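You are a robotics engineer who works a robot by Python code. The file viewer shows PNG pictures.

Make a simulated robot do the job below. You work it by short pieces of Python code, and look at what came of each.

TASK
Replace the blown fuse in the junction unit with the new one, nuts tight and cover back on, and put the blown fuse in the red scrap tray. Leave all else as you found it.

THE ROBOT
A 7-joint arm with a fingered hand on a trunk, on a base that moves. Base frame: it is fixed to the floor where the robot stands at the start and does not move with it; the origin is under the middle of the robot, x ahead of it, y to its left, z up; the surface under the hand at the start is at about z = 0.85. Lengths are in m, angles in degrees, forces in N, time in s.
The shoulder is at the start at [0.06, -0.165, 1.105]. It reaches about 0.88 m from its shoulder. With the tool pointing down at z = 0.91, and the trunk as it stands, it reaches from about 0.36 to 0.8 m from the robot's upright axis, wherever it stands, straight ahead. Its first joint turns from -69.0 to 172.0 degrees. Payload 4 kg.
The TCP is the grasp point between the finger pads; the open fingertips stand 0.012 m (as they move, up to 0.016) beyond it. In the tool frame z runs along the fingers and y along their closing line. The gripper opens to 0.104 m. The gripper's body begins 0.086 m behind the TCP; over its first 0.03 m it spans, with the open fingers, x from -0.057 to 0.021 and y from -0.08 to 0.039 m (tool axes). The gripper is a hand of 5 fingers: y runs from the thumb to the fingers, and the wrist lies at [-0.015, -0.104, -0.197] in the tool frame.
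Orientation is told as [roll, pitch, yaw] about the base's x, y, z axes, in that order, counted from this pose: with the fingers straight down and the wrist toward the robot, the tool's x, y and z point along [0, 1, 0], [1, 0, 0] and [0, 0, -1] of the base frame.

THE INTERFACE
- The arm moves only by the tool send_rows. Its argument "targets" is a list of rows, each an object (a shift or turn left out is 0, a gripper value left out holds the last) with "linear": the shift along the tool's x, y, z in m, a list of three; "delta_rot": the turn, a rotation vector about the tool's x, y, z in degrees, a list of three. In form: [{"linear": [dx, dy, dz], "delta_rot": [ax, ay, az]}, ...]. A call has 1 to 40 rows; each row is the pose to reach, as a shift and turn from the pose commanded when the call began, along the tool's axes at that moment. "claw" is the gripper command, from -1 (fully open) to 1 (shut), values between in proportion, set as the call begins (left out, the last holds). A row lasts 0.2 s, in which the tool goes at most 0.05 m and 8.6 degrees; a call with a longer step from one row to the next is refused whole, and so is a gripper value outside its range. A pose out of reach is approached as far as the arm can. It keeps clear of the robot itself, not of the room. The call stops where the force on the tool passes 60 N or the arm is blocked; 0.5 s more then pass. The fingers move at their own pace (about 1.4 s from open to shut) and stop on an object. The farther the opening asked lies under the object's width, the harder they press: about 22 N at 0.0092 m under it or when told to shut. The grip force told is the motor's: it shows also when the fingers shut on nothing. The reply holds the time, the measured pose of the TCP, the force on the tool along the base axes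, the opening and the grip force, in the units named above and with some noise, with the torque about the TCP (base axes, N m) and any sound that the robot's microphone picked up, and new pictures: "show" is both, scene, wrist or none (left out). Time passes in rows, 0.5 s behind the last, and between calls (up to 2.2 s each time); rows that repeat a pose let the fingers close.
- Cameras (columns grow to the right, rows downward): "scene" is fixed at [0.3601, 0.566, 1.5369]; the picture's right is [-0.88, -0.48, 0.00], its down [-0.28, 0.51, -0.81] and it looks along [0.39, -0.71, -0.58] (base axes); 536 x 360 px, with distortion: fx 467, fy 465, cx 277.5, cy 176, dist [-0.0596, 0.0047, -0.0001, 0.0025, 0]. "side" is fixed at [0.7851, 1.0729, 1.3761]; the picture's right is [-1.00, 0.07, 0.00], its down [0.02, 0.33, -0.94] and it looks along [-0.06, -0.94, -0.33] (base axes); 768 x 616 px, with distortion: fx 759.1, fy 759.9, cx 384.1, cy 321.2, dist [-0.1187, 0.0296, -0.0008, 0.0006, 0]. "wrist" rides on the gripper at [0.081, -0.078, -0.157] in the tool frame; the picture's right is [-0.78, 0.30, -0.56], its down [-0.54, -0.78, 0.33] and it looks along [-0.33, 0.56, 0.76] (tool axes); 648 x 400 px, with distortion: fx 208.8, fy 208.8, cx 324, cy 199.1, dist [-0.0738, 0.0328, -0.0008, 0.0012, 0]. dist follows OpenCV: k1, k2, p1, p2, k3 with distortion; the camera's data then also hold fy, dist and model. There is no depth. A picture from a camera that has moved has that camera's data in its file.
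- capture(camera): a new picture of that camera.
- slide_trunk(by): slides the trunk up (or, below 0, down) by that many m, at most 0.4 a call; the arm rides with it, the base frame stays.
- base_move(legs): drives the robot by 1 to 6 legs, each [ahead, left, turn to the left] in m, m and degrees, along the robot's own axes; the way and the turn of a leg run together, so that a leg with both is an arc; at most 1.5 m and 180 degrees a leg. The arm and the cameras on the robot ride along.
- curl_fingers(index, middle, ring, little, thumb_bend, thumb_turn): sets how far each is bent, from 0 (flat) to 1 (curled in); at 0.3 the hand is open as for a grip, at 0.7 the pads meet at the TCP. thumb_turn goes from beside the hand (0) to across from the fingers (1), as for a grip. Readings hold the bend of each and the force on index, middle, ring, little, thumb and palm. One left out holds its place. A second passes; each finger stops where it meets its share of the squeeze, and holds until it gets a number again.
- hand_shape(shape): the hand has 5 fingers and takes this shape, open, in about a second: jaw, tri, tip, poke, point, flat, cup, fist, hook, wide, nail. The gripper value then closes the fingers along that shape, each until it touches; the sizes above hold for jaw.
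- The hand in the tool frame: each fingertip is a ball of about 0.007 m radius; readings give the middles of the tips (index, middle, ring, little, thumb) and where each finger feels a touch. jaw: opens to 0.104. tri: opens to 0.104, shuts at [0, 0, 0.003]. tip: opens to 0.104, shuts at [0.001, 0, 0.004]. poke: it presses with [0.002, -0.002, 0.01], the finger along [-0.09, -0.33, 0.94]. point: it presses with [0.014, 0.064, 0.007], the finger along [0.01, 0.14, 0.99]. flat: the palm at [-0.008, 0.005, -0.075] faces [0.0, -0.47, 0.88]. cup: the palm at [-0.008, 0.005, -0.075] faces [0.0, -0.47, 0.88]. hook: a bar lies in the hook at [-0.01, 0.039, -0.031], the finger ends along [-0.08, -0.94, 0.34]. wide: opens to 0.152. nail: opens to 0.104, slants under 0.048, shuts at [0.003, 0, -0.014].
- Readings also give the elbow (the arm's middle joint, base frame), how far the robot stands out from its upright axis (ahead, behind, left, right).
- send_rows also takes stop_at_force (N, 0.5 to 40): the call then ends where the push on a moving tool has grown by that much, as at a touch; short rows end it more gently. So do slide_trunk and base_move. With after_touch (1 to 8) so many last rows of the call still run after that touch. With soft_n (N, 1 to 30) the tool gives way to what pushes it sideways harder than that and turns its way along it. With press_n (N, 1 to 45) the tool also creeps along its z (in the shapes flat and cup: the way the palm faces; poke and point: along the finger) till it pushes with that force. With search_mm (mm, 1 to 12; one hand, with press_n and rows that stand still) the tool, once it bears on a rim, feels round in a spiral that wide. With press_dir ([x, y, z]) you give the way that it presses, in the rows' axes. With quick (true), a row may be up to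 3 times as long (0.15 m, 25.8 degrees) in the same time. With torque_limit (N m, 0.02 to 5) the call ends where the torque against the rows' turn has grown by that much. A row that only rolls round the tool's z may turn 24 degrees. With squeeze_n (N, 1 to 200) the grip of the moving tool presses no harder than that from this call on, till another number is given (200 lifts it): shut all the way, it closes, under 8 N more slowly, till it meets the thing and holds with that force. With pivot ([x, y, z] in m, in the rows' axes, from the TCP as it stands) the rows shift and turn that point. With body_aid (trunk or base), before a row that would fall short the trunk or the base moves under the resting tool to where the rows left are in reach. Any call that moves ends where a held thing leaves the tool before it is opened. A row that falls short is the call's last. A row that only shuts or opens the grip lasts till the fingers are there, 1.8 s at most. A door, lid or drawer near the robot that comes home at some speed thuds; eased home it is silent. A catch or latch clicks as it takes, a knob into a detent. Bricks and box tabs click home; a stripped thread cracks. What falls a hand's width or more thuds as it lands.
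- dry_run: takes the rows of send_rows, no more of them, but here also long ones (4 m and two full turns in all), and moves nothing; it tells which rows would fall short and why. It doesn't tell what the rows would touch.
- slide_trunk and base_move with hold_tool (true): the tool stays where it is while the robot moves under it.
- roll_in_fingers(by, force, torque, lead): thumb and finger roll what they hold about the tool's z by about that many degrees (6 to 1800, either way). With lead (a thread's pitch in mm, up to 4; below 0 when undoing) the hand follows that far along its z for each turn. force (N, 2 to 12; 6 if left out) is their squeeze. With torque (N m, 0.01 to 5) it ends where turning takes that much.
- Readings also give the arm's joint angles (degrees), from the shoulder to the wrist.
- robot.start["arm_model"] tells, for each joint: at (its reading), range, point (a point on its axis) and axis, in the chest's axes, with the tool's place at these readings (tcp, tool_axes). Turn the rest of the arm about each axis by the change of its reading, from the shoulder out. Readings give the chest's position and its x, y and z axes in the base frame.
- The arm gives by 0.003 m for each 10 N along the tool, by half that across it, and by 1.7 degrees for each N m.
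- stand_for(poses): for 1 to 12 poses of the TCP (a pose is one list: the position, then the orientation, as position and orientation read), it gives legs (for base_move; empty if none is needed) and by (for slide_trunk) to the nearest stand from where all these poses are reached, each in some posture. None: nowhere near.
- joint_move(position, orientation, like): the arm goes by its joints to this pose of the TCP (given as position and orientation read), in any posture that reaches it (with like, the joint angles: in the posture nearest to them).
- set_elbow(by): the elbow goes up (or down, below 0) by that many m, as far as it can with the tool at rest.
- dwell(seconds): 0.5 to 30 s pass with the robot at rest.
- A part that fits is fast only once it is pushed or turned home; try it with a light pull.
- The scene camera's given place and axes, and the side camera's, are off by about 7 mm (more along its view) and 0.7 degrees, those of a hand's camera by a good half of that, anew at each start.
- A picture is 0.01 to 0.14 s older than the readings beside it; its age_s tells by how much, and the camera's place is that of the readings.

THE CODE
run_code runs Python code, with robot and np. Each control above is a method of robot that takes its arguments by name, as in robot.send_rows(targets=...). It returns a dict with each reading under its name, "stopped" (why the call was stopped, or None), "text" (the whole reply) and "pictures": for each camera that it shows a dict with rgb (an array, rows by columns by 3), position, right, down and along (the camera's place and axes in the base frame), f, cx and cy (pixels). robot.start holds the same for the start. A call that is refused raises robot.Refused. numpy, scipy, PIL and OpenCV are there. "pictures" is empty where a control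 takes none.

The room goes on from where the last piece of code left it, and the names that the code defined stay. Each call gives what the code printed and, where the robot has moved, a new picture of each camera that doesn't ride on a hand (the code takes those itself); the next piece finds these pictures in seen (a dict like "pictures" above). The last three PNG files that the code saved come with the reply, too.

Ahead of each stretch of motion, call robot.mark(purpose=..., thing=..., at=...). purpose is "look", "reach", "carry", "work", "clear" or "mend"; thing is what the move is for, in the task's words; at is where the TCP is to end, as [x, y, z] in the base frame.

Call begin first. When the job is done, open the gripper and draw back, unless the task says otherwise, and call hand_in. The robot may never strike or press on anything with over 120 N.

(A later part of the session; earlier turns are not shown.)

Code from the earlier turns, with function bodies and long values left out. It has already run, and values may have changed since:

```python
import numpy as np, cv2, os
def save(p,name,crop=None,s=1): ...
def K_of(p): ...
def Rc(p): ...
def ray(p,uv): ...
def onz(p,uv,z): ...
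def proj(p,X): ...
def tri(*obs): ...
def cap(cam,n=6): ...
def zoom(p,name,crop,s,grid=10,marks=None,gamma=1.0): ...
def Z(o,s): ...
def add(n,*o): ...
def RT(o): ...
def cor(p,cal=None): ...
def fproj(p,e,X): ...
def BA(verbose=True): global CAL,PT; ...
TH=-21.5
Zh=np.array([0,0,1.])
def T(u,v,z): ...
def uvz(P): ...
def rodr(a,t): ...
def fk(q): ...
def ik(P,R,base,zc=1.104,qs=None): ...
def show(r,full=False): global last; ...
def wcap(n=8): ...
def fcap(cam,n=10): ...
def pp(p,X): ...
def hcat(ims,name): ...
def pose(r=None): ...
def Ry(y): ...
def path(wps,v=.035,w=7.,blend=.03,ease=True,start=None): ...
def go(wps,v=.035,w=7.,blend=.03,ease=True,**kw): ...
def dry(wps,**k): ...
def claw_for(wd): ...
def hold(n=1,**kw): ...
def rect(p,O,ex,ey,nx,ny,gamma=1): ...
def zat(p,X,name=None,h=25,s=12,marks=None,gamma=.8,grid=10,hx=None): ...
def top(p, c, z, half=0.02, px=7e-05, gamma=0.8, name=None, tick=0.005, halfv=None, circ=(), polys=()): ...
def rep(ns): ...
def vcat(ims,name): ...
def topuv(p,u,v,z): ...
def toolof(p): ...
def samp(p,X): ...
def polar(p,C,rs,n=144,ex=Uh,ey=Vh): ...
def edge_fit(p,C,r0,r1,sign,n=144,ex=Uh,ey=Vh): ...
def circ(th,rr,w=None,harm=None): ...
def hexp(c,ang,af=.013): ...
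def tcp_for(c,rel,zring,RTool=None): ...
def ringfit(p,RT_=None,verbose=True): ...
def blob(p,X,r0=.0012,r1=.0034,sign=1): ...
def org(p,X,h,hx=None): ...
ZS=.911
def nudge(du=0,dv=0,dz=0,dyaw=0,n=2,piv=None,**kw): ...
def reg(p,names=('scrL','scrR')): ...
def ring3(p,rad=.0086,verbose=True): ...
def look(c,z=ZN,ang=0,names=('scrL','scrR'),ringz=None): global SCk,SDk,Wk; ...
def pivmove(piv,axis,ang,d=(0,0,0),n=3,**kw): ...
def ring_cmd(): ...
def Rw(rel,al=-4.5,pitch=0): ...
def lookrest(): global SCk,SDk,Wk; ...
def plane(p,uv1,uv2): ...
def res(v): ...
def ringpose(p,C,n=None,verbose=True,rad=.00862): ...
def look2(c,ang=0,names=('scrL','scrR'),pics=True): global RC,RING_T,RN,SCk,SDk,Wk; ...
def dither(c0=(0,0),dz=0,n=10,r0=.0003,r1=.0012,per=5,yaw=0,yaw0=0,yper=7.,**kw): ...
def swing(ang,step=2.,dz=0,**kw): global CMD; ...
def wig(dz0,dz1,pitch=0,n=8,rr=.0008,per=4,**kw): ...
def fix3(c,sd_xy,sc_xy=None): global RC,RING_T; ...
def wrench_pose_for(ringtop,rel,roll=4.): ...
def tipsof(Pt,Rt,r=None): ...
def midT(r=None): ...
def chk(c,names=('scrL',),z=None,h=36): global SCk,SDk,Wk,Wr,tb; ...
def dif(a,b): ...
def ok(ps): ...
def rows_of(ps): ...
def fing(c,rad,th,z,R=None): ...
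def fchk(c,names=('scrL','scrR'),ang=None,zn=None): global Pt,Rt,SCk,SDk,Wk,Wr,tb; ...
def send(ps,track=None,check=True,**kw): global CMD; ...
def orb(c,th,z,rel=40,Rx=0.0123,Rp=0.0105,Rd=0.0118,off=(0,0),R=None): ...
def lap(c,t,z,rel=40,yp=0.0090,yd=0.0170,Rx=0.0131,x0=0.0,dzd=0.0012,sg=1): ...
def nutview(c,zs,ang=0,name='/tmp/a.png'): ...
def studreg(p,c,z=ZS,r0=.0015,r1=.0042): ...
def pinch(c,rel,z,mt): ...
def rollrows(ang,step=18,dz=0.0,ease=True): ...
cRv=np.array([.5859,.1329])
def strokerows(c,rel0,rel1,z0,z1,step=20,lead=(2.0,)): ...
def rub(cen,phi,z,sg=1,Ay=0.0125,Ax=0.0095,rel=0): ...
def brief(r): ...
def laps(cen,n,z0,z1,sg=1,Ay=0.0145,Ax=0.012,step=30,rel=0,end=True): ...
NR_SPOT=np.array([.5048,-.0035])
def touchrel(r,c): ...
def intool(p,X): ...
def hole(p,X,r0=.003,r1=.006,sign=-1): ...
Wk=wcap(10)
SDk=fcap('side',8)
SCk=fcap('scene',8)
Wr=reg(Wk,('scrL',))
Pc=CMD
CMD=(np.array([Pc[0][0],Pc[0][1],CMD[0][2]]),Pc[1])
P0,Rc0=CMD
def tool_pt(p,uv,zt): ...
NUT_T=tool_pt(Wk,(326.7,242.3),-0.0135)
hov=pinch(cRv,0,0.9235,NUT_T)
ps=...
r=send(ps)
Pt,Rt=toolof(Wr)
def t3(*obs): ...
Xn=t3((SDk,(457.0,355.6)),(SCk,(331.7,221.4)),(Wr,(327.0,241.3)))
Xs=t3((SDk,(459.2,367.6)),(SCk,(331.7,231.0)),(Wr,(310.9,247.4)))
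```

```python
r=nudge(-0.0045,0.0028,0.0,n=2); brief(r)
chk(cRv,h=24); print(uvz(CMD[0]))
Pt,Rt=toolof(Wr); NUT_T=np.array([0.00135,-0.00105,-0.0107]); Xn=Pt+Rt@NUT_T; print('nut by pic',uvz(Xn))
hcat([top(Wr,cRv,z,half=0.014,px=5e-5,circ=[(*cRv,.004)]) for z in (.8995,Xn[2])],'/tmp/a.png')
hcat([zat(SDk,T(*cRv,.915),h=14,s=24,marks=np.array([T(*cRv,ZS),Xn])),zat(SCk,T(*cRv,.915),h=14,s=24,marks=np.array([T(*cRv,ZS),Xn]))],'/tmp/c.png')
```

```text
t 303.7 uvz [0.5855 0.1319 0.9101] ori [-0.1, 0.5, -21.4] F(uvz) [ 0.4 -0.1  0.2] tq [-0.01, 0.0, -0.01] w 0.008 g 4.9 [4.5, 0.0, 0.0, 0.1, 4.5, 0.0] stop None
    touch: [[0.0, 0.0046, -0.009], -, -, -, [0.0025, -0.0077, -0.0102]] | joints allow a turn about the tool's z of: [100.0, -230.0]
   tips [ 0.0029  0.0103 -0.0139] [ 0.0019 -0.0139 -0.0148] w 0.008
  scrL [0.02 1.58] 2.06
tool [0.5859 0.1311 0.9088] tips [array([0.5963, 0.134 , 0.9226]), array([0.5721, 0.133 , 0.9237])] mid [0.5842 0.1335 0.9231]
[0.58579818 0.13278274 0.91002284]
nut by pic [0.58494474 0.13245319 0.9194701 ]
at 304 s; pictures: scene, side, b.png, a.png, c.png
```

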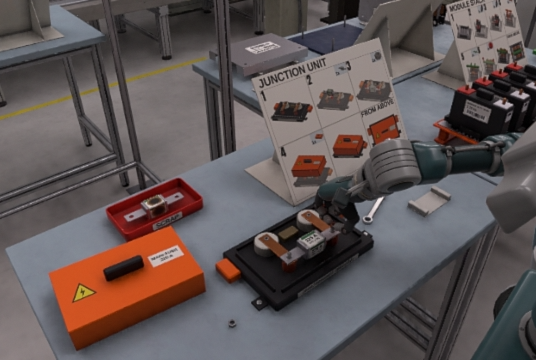

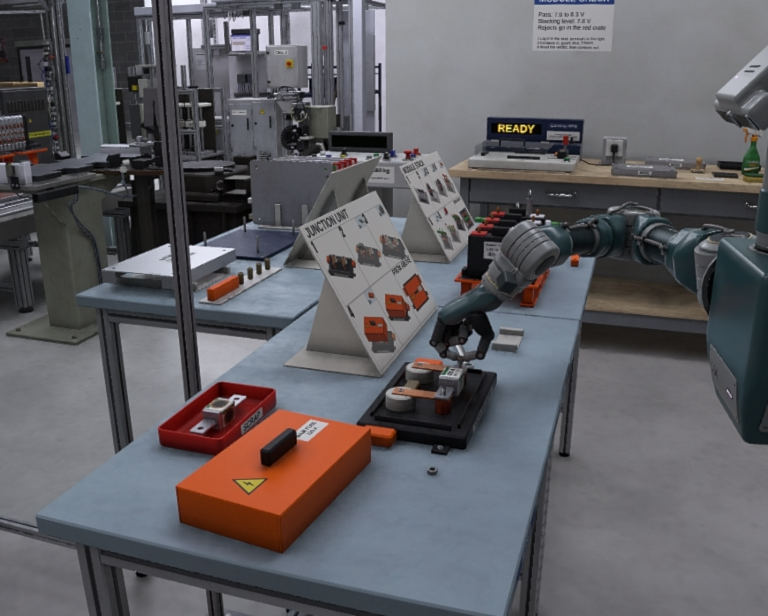

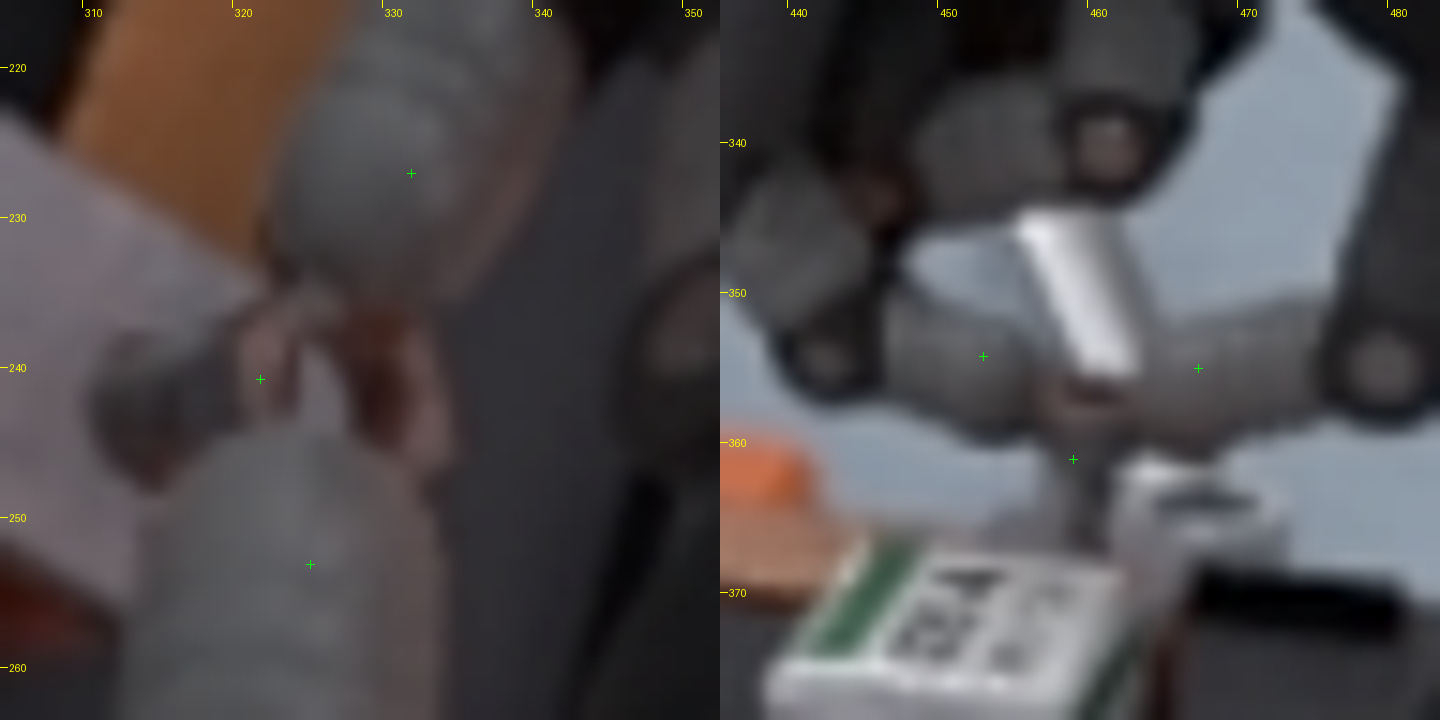

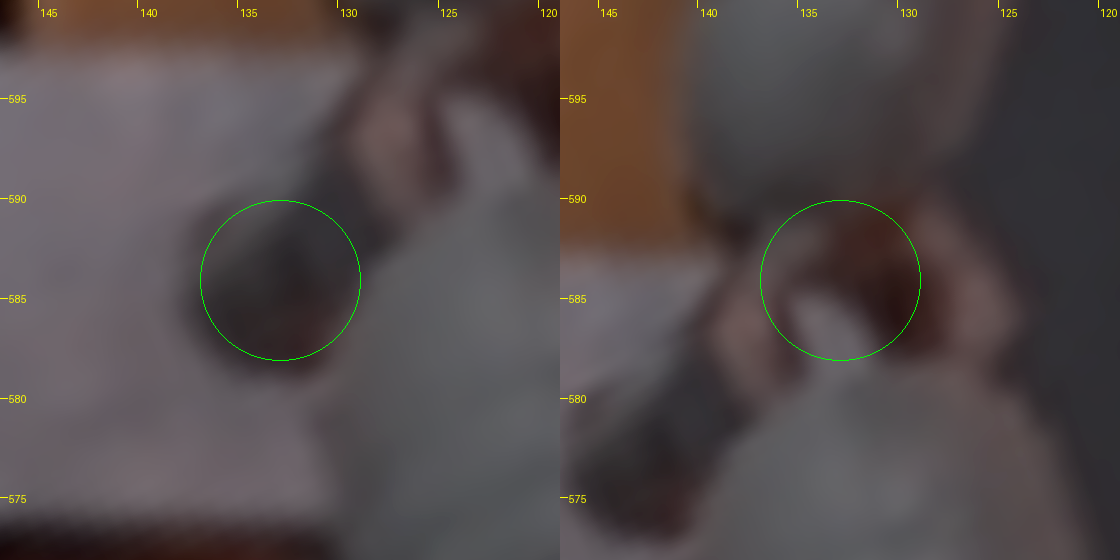

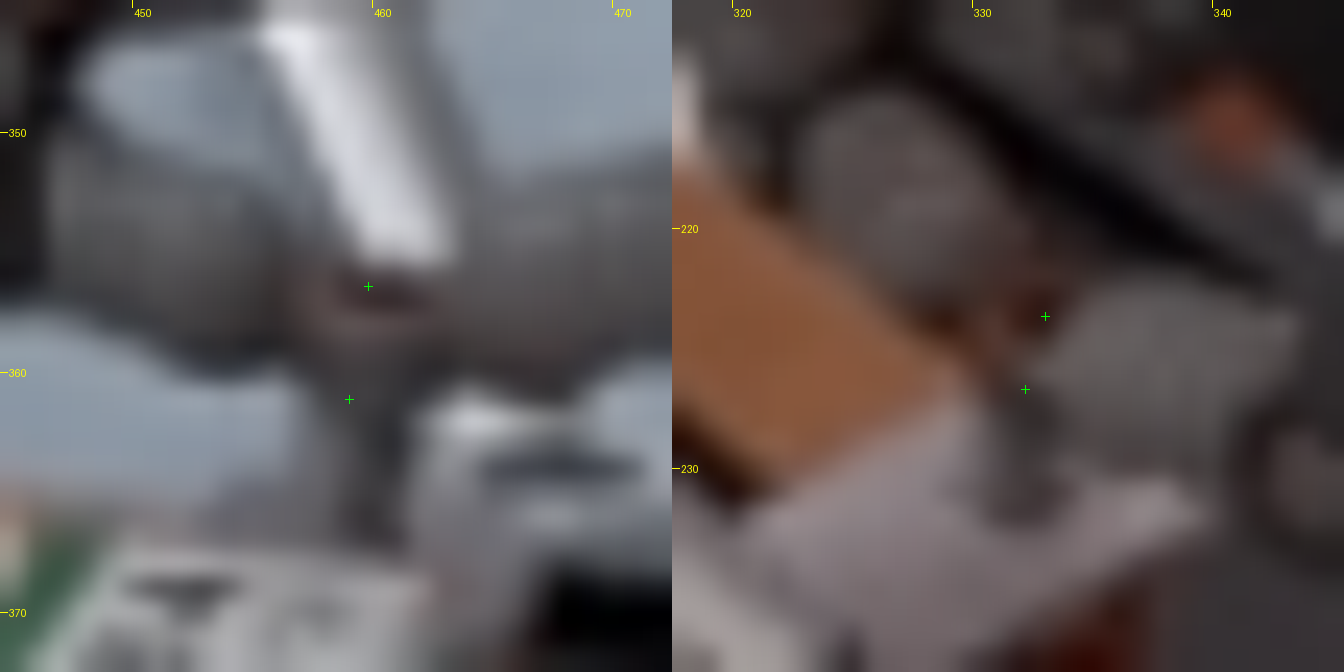

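```python
P0,Rc0=CMD
Pn=P0+T(0.0012,0.0012,0)
ps=[(Pn+np.array([0,0,-dz]),Rc0) for dz in (0.0004,0.0012,0.0024,0.0038,0.0054,0.007,0.0085,0.010,0.0115,0.013)]
r=send(ps,stop_at_force=2.5); brief(r)
chk(cRv,h=24); print(uvz(CMD[0]))
Pt,Rt=toolof(Wr); Xn=Pt+Rt@NUT_T; print('nut by pic',uvz(Xn))
hcat([top(Wr,cRv,z,half=0.014,px=5e-5,circ=[(*cRv,.004)]) for z in (.8995,Xn[2])],'/tmp/a.png')
```

```text
t 305.9 uvz [0.5867 0.1341 0.9017] ori [-0.1, 0.6, -21.4] F(uvz) [ 1.8 -0.4 -0.2] tq [0.05, 0.01, 0.0] w 0.0081 g 5.4 [5.4, 0.0, 0.0, 0.0, 3.6, 0.0] stop stopped in row 8: the force on the tool changed by as much as was asked; the commanded pose now lies on the row's line, as far along as the tool got
    touch: [[0.0004, 0.005, -0.0083], -, -, -, [0.0006, -0.0082, -0.0107]] | joints allow a turn about the tool's z of: [100.0, -230.0] | stopped in row 8: the force on the tool changed by as much as was asked; the commanded pose now lies on the row's line, as far along as the tool got
   tips [ 0.0029  0.0103 -0.0139] [ 0.0019 -0.0139 -0.0148] w 0.0081
  scrL [ 0.29 -0.19] 2.06
tool [0.5875 0.1332 0.9016] tips [array([0.5979, 0.1361, 0.9154]), array([0.5737, 0.1351, 0.9166])] mid [0.5858 0.1356 0.916 ]
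[0.58699818 0.13398274 0.9017    ]
nut by pic [0.58653516 0.13455223 0.91235392]
at 306 s; pictures: scene, side, b.png, a.png
```

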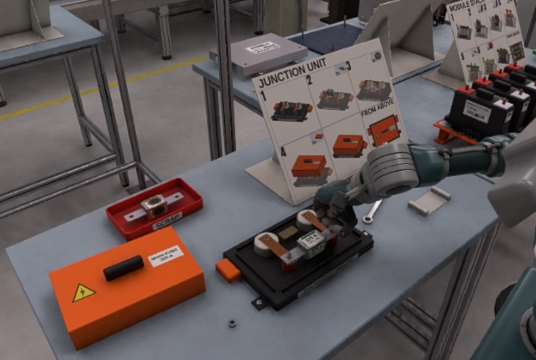

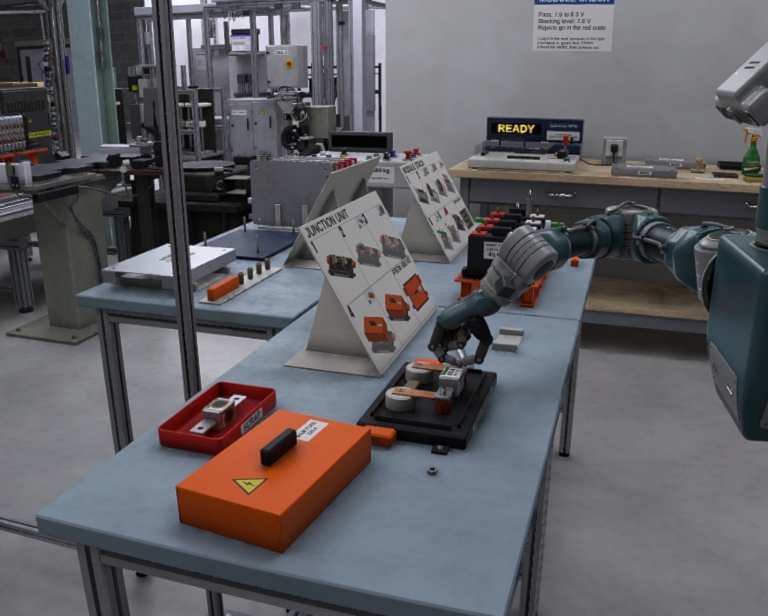

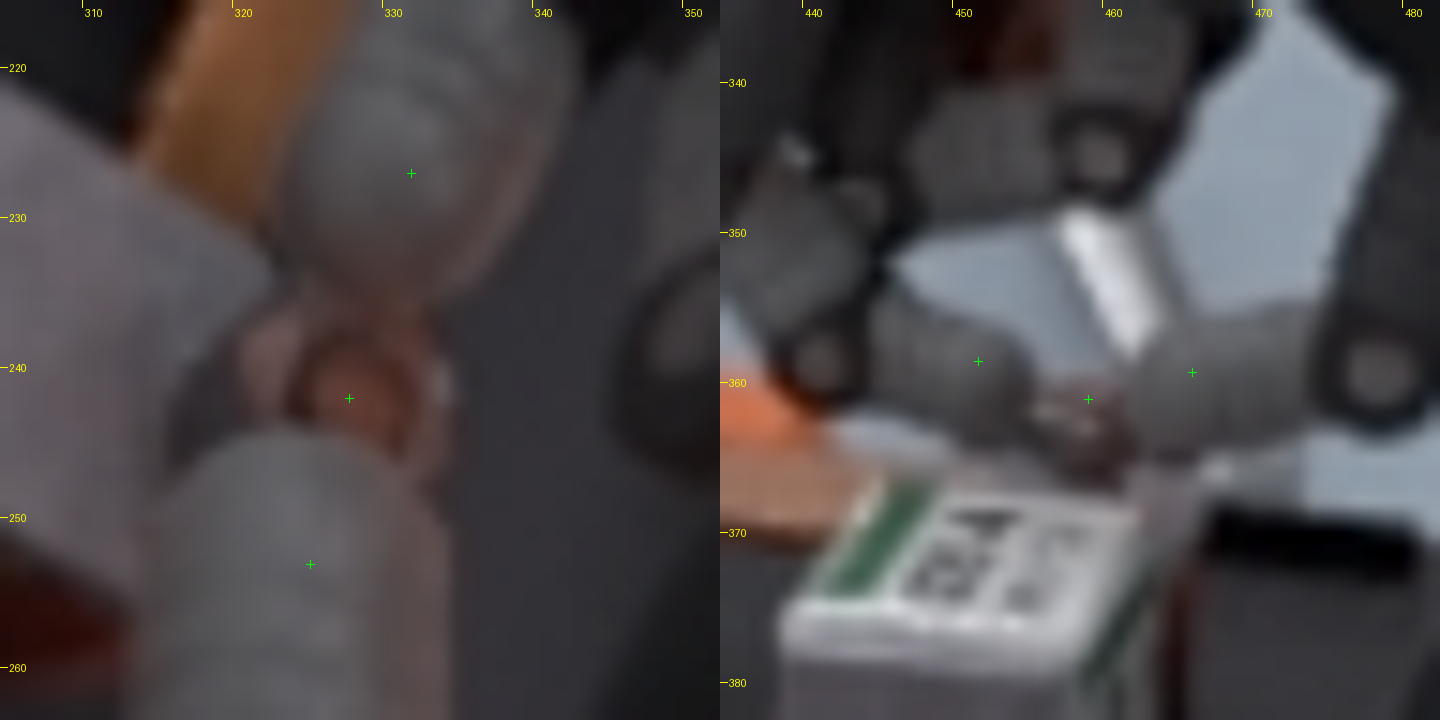

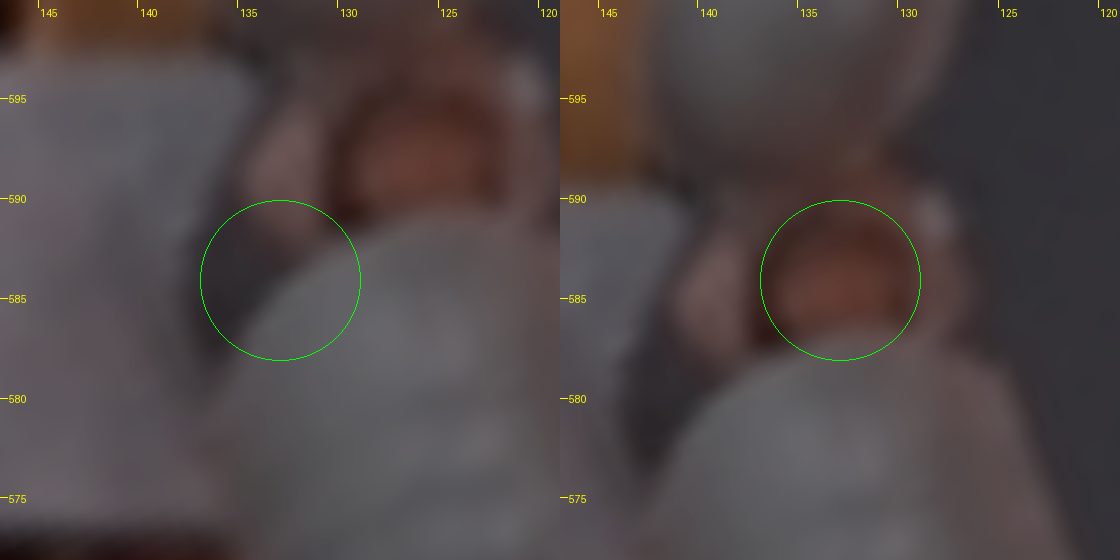

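```python
def turn_about(ptool,angs,dzs):
    P,R=CMD; C=P+R@ptool; out=[]
    for a_,dz in zip(angs,dzs):
        Rz=rodr(Zh,np.radians(a_)); Rn=Rz@R
        out.append((C-Rn@ptool+np.array([0,0,dz]),Rn))
    return out
robot.mark(purpose='work',thing='right fuse nut',at=list(map(float,CMD[0]-np.array([0,0,.002]))))
ps=turn_about(NUT_T,[-3,-9,-16,-23,-30,-37,-42],[-.0012,-.0018,-.002,-.002,-.002,-.002,-.002])
r=send(ps,torque_limit=0.15); brief(r)
chk(cRv,h=24); print(uvz(CMD[0]))
```

```text
t 307.7 uvz [0.5868 0.1325 0.9004] ori [-0.2, 0.2, -63.6] F(uvz) [ 2.8 -0.4  3.3] tq [0.0, 0.01, -0.01] w 0.0088 g 5.3 [7.1, 0.0, 0.0, 0.0, 5.3, 0.0] stop None
    touch: [[-0.0004, 0.0053, -0.0094], -, -, -, [0.0011, -0.0083, -0.012]] | joints allow a turn about the tool's z of: [60.0, -270.0]
   tips [ 0.0029  0.0103 -0.0139] [ 0.0021 -0.0128 -0.0154] w 0.0088
  scrL [-1.21 -0.6 ] 2.25
tool [0.5878 0.1318 0.9004] tips [array([0.5975, 0.1271, 0.9143]), array([0.5798, 0.1419, 0.9158])] mid [0.5886 0.1345 0.9151]
[0.58582515 0.13362691 0.8997    ]
at 308 s; pictures: scene, side, b.png
```

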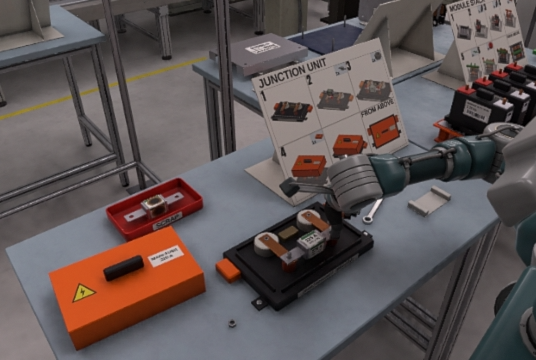

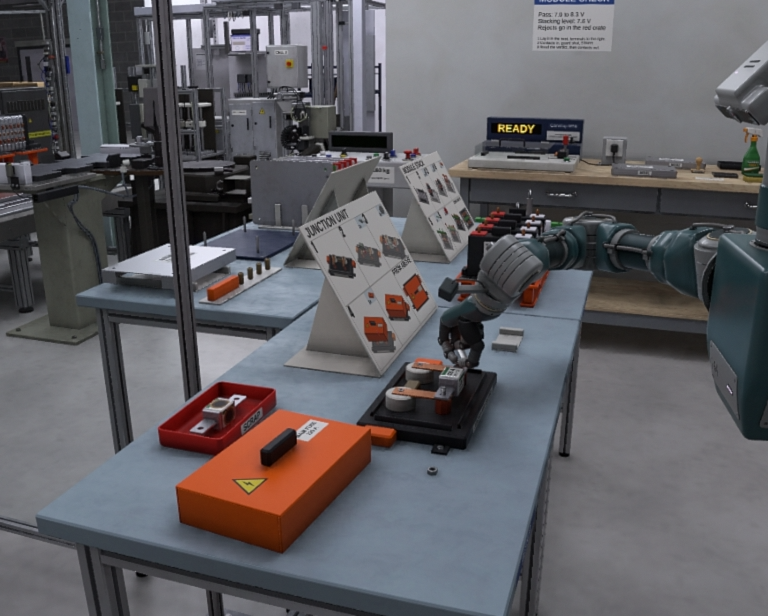

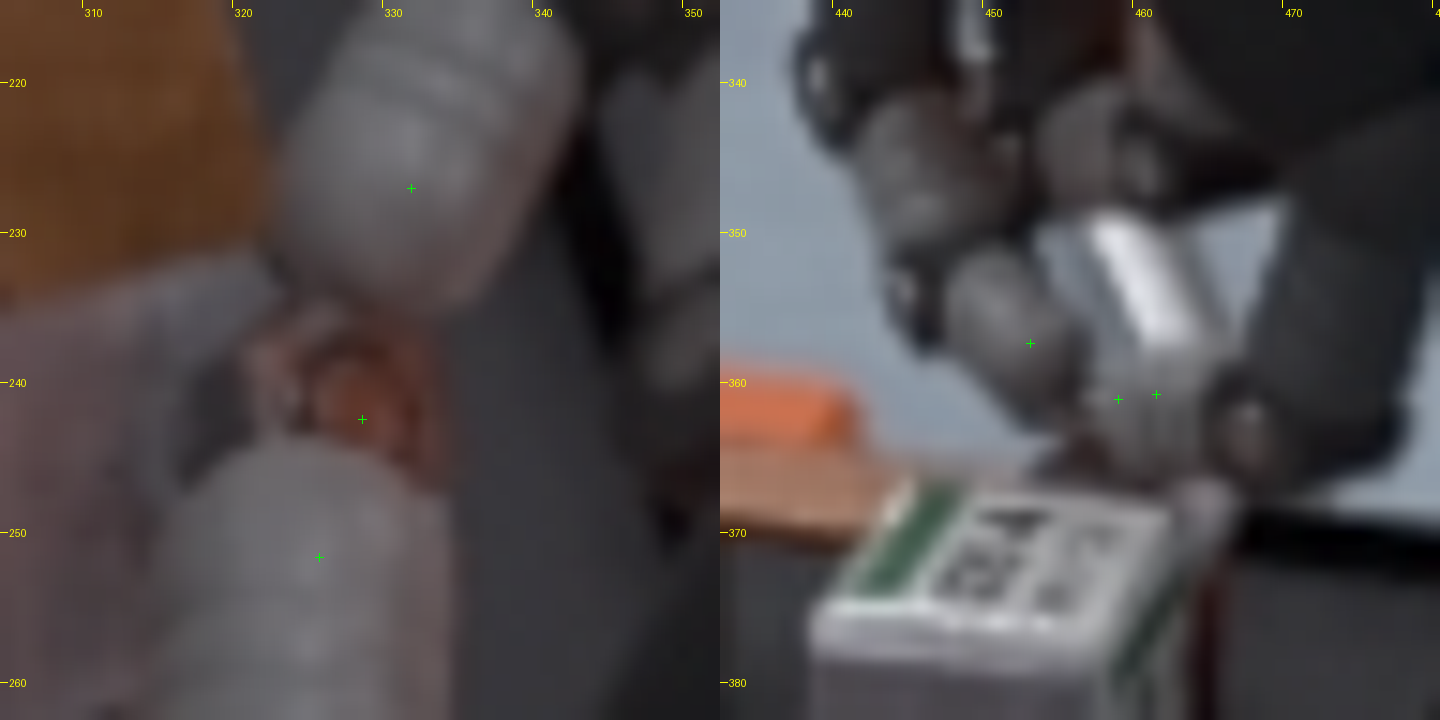

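```python
P0,Rc0=CMD
HC=np.array([.5861,.1329])
ps=[(P0+np.array([0,0,.001]),Rc0),(P0+np.array([0,0,.004]),Ry(TH-40))]
ps+=path([(T(.586,.133,.925),Ry(TH-16)),(T(*HC,.931),Ry(TH))],v=0.010,w=8.3,blend=0.004,start=ps[-1],ease=False)
print(len(ps))
robot.mark(purpose='reach',thing='right fuse nut',at=list(map(float,T(*HC,.9135))))
r=send(ps,claw=claw_for(0.024),squeeze_n=200)
r=robot.hand_shape(shape='tip'); show(r)
ps=[(T(*HC,z),Ry(TH)) for z in (.930,.928,.925,.921,.917,.9137)]
r=send(ps,claw=claw_for(0.0205)); brief(r)
chk(cRv); print(uvz(CMD[0])); nutview(cRv,(0.908,0.910,0.912),ang=0)
```

```text
7
t 310.8 uvz [0.5865 0.1328 0.9311] ori [-0.3, 0.3, -21.5] F(uvz) [-0.4  0.  -0.2] tq [0.04, 0.02, 0.01] w 0.0246 g 0.1 [0.1, 0.0, 0.0, 0.0, 0.0, 0.1] stop None
    joints allow a turn about the tool's z of: [120.0, -230.0]
t 311.7 uvz [0.5865 0.1327 0.931 ] ori [-0.2, 0.3, -21.7] F(uvz) [ 0.5 -0.5  0.3] tq [0.0, 0.03, -0.02] w 0.1001 g 0.0 [0.0, 0.0, 0.0, 0.0, 0.0, 0.0] stop None
t 314.7 uvz [0.5868 0.1324 0.9122] ori [-0.2, 0.3, -21.6] F(uvz) [-0.3 -0.  -0.1] tq [-0.01, 0.01, 0.02] w 0.02 g 0.1 [0.1, 0.1, 0.0, 0.0, 0.0, 0.0] stop None
    joints allow a turn about the tool's z of: [100.0, -230.0]
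   tips [-0.0013  0.0181  0.0036] [-0.0004 -0.0182  0.0032] w 0.02
  scrL [0.81 1.16] 2.07
tool [0.5862 0.1321 0.9127] tips [array([0.6043, 0.1308, 0.909 ]), array([0.568 , 0.1317, 0.9097])] mid [0.5862 0.1312 0.9093]
[0.5861 0.1329 0.9137]
at 315 s; pictures: scene, side, b.png, a.png
```

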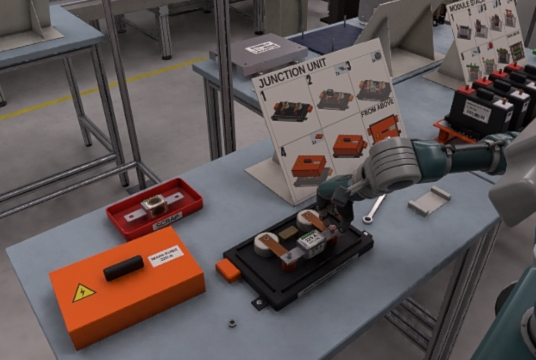

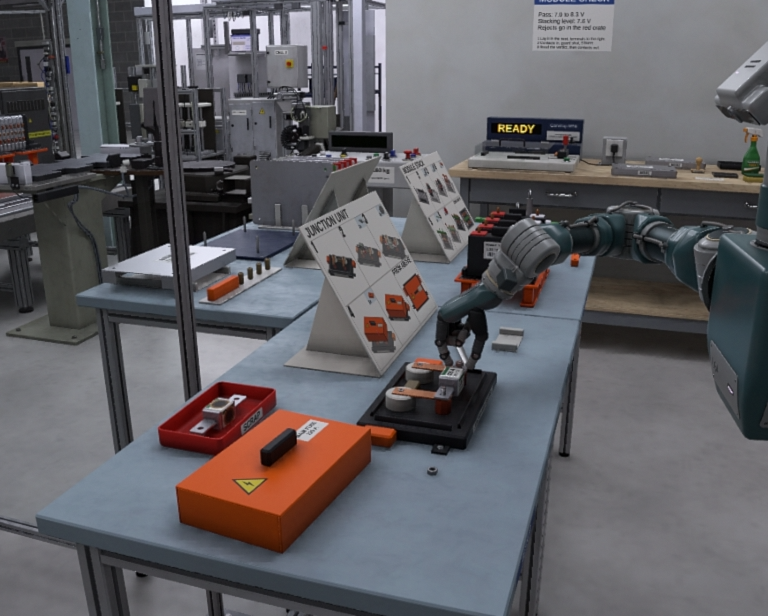

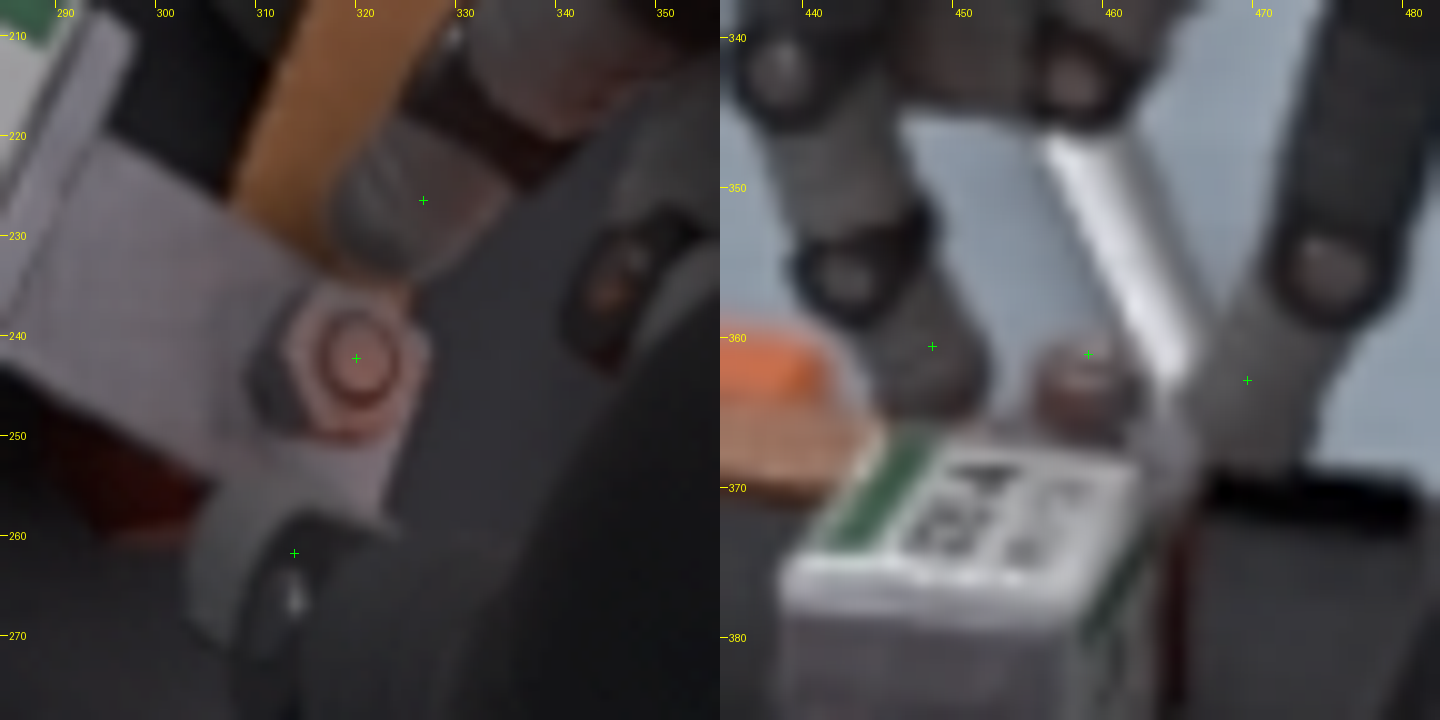

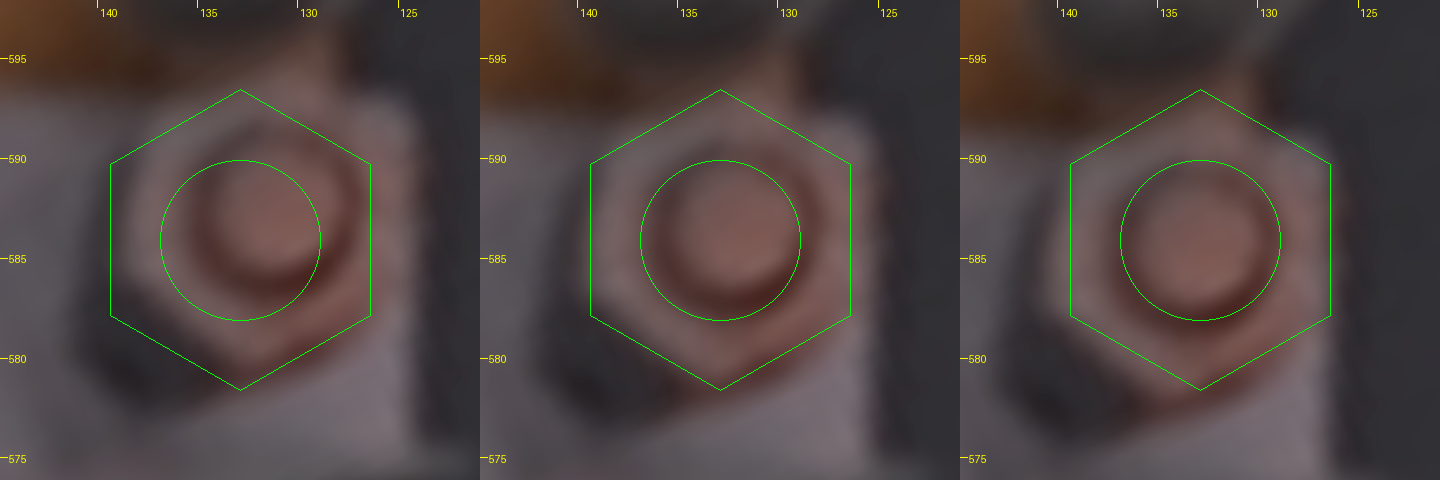

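```python
CMD=(CMD[0]+T(0.0004,-0.0006,-0.0008),CMD[1])
HC=np.array([.5861,.1331])
ps=laps(HC,3,0.9132,0.9128,sg=-1,Ay=0.0152,Ax=0.0113)
robot.mark(purpose='work',thing='right fuse nut',at=list(map(float,T(*HC,.9128))))
r=send(ps); brief(r)
chk(cRv); print(uvz(CMD[0])); nutview(cRv,(0.9065,0.9085,0.911),ang=0)
```

```text
t 322.8 uvz [0.586  0.1333 0.9136] ori [-0.4, 0.4, -21.4] F(uvz) [-0.2  0.2 -0.5] tq [-0.02, 0.0, 0.01] w 0.0205 g 0.1 [0.0, 0.0, 0.1, 0.1, 0.0, 0.1] stop None
    joints allow a turn about the tool's z of: [100.0, -230.0]
   tips [0.0009 0.0174 0.0035] [ 0.0008 -0.0178  0.0028] w 0.0205
  scrL [-0.83  1.25] 2.04
tool [0.5855 0.1328 0.9136] tips [array([0.6029, 0.1337, 0.9099]), array([0.5677, 0.1336, 0.9109])] mid [0.5853 0.1337 0.9104]
[0.5861 0.1331 0.9128]
at 323 s; pictures: scene, side, b.png, a.png
```

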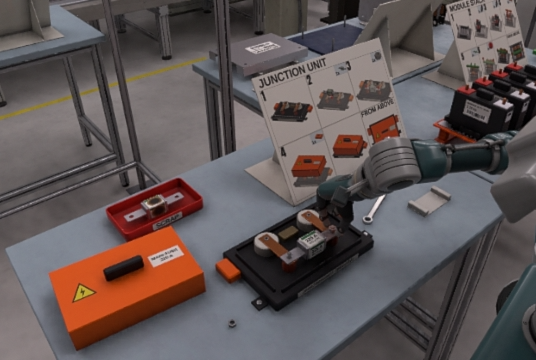

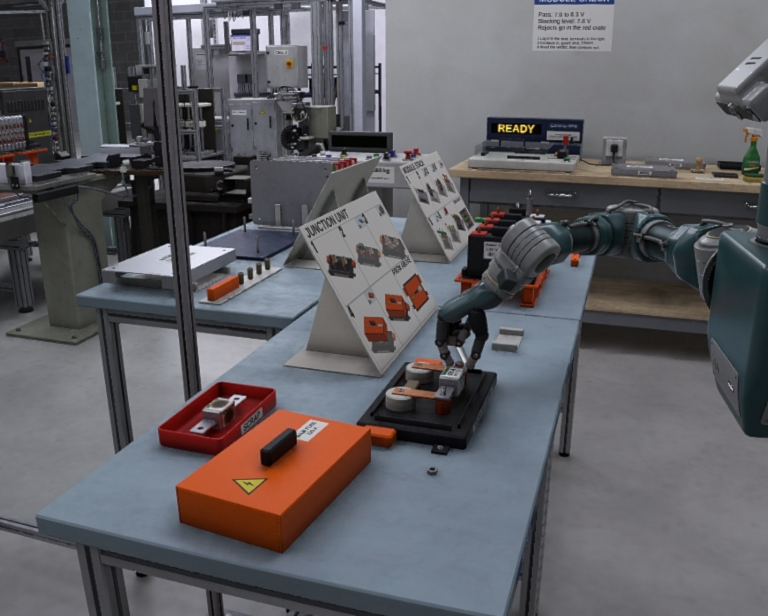

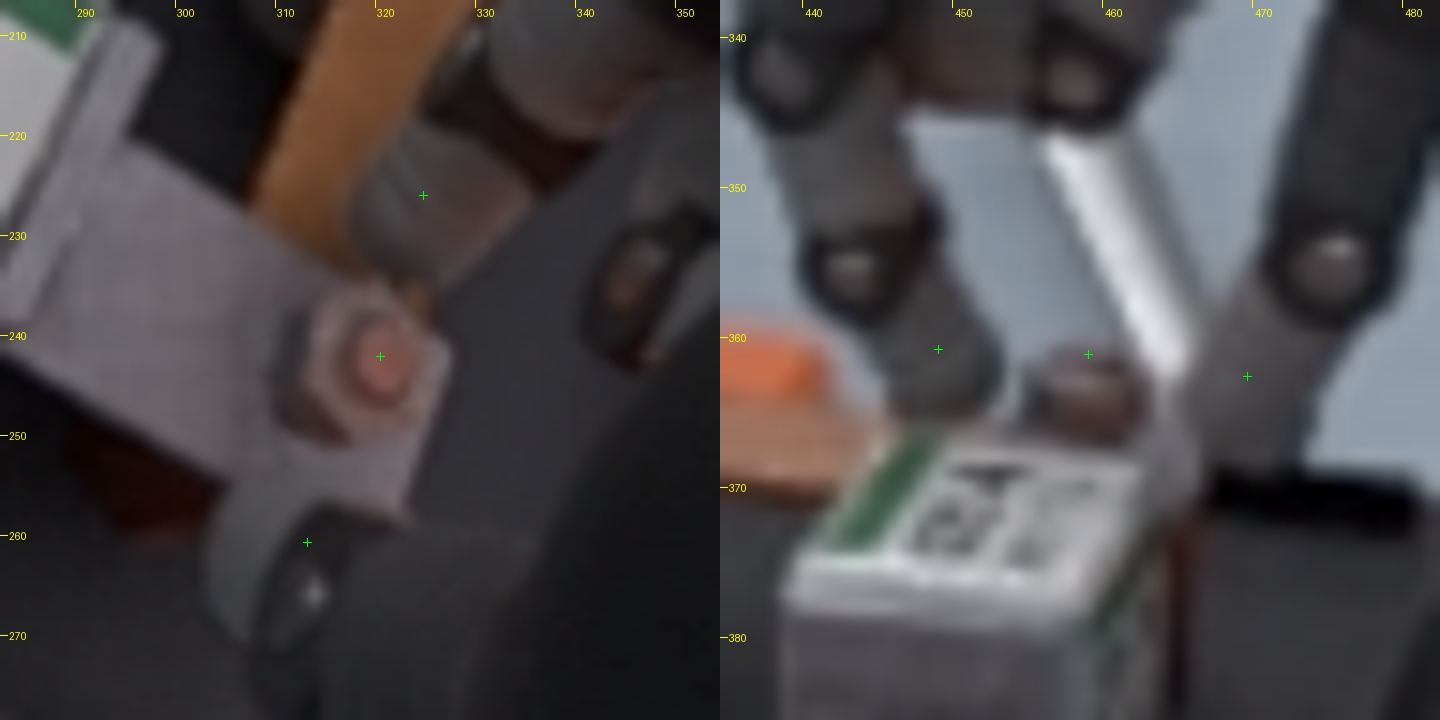

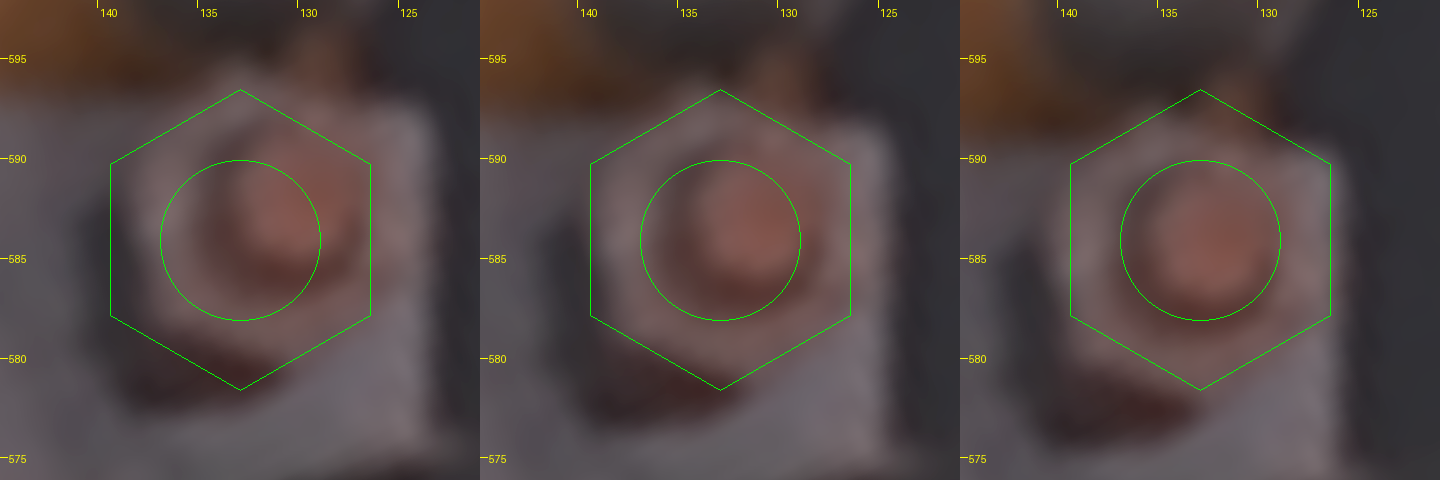

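```python
HALF=[(-10,-8),(-6,-14.5),(1,-15.5),(8,-15.5),(13.5,-12),(13,-1)]
def laps2(cen,n,z0,z1,sg=1,end=True,start=True):
    pts=([(-9,0)] if start else [])+(HALF+[(-x,-y) for x,y in HALF])*n
    ps=[(T(cen[0]+y*1e-3,cen[1]+sg*x*1e-3,z0+(z1-z0)*k/(len(pts)-1)),Ry(TH)) for k,(x,y) in enumerate(pts)]
    if end: ps.append((T(cen[0],cen[1],z1),Ry(TH)))
    return ps
ps=laps2(HC,3,0.9124,0.9121,sg=-1)
r=send(ps); brief(r)
chk(cRv); print(uvz(CMD[0])); nutview(cRv,(0.9055,0.9075,0.911),ang=0)
```

```text
t 330.7 uvz [0.5848 0.133  0.9124] ori [-0.4, 0.4, -21.4] F(uvz) [ 0.4  0.1 -0.2] tq [-0.02, 0.03, -0.05] w 0.0208 g 0.0 [0.1, 0.0, 0.0, 0.0, 0.0, 0.0] stop None
    joints allow a turn about the tool's z of: [100.0, -230.0]
   tips [0.0009 0.0174 0.0035] [ 0.0011 -0.0162  0.0019] w 0.0208
  scrL [-0.1  0.7] 2.06
tool [0.5863 0.1323 0.9124] tips [array([0.6037, 0.1332, 0.9088]), array([0.5701, 0.1333, 0.9106])] mid [0.5869 0.1333 0.9097]
[0.5861 0.1331 0.9121]
at 331 s; pictures: scene, side, b.png, a.png
```

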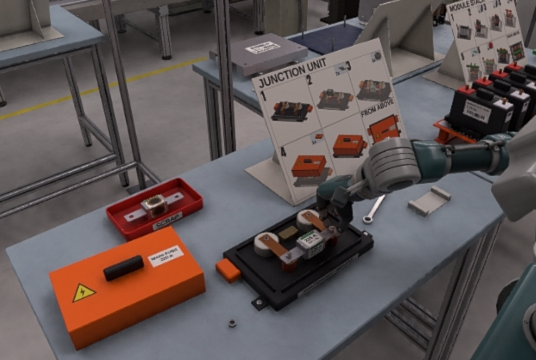

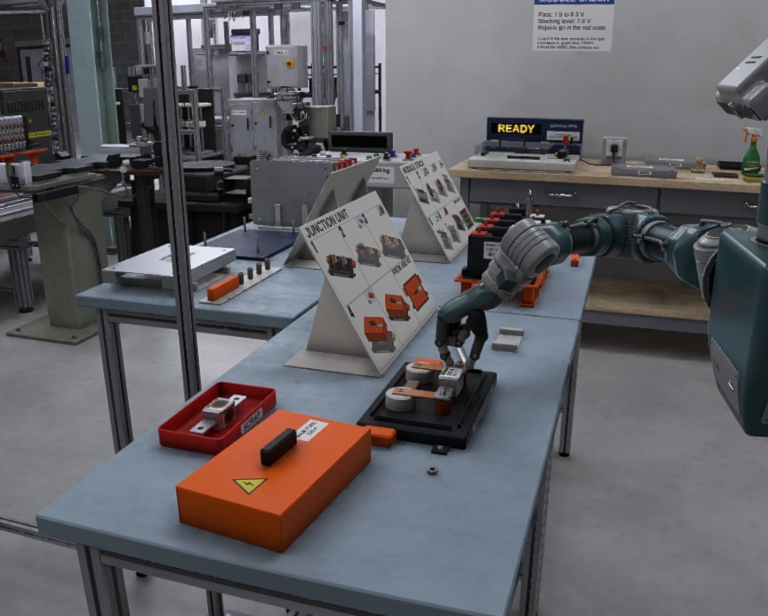

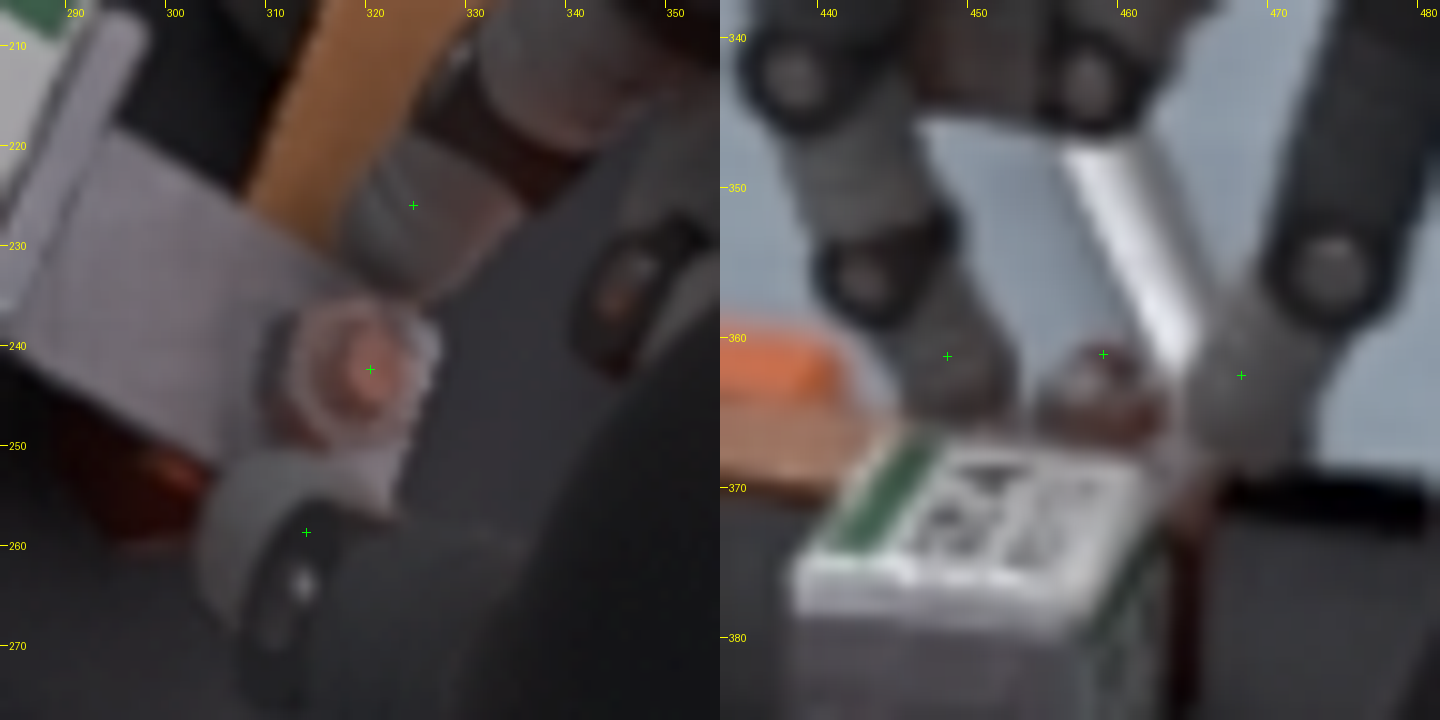

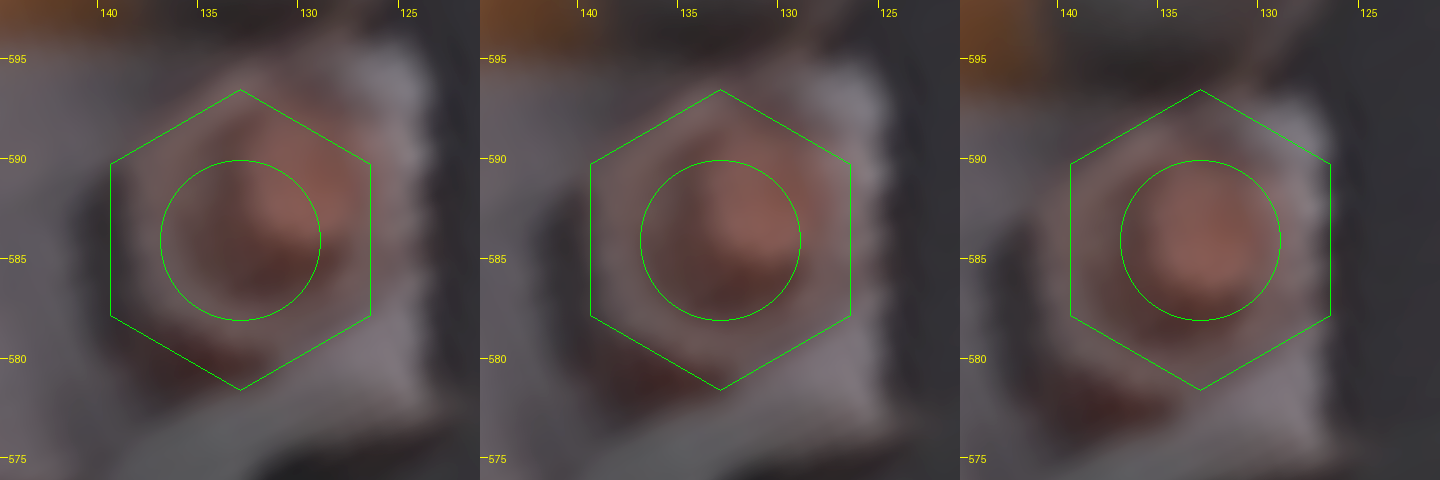

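```python
ps=laps2(HC,3,0.9119,0.9118,sg=-1)
r=send(ps); brief(r)
chk(cRv); print(uvz(CMD[0])); nutview(cRv,(0.8995,0.9055,0.911),ang=0)
WR1=Wr; SDR1=SDk
```

```text
t 338.8 uvz [0.5852 0.1335 0.9122] ori [-0.4, 0.4, -21.4] F(uvz) [-0.3 -0.  -1.3] tq [0.03, 0.01, -0.02] w 0.018 g 0.0 [0.2, 0.1, 0.1, 0.0, 0.0, 0.0] stop None
    joints allow a turn about the tool's z of: [100.0, -230.0]
   tips [0.0009 0.0174 0.0035] [ 0.0018 -0.0156  0.0032] w 0.018
  scrL [-0.84  1.03] 2.14
tool [0.585  0.1319 0.9128] tips [array([0.6024, 0.1328, 0.9092]), array([0.5694, 0.1337, 0.9097])] mid [0.5859 0.1332 0.9094]
[0.5861 0.1331 0.9118]
at 339 s; pictures: scene, side, b.png, a.png
```

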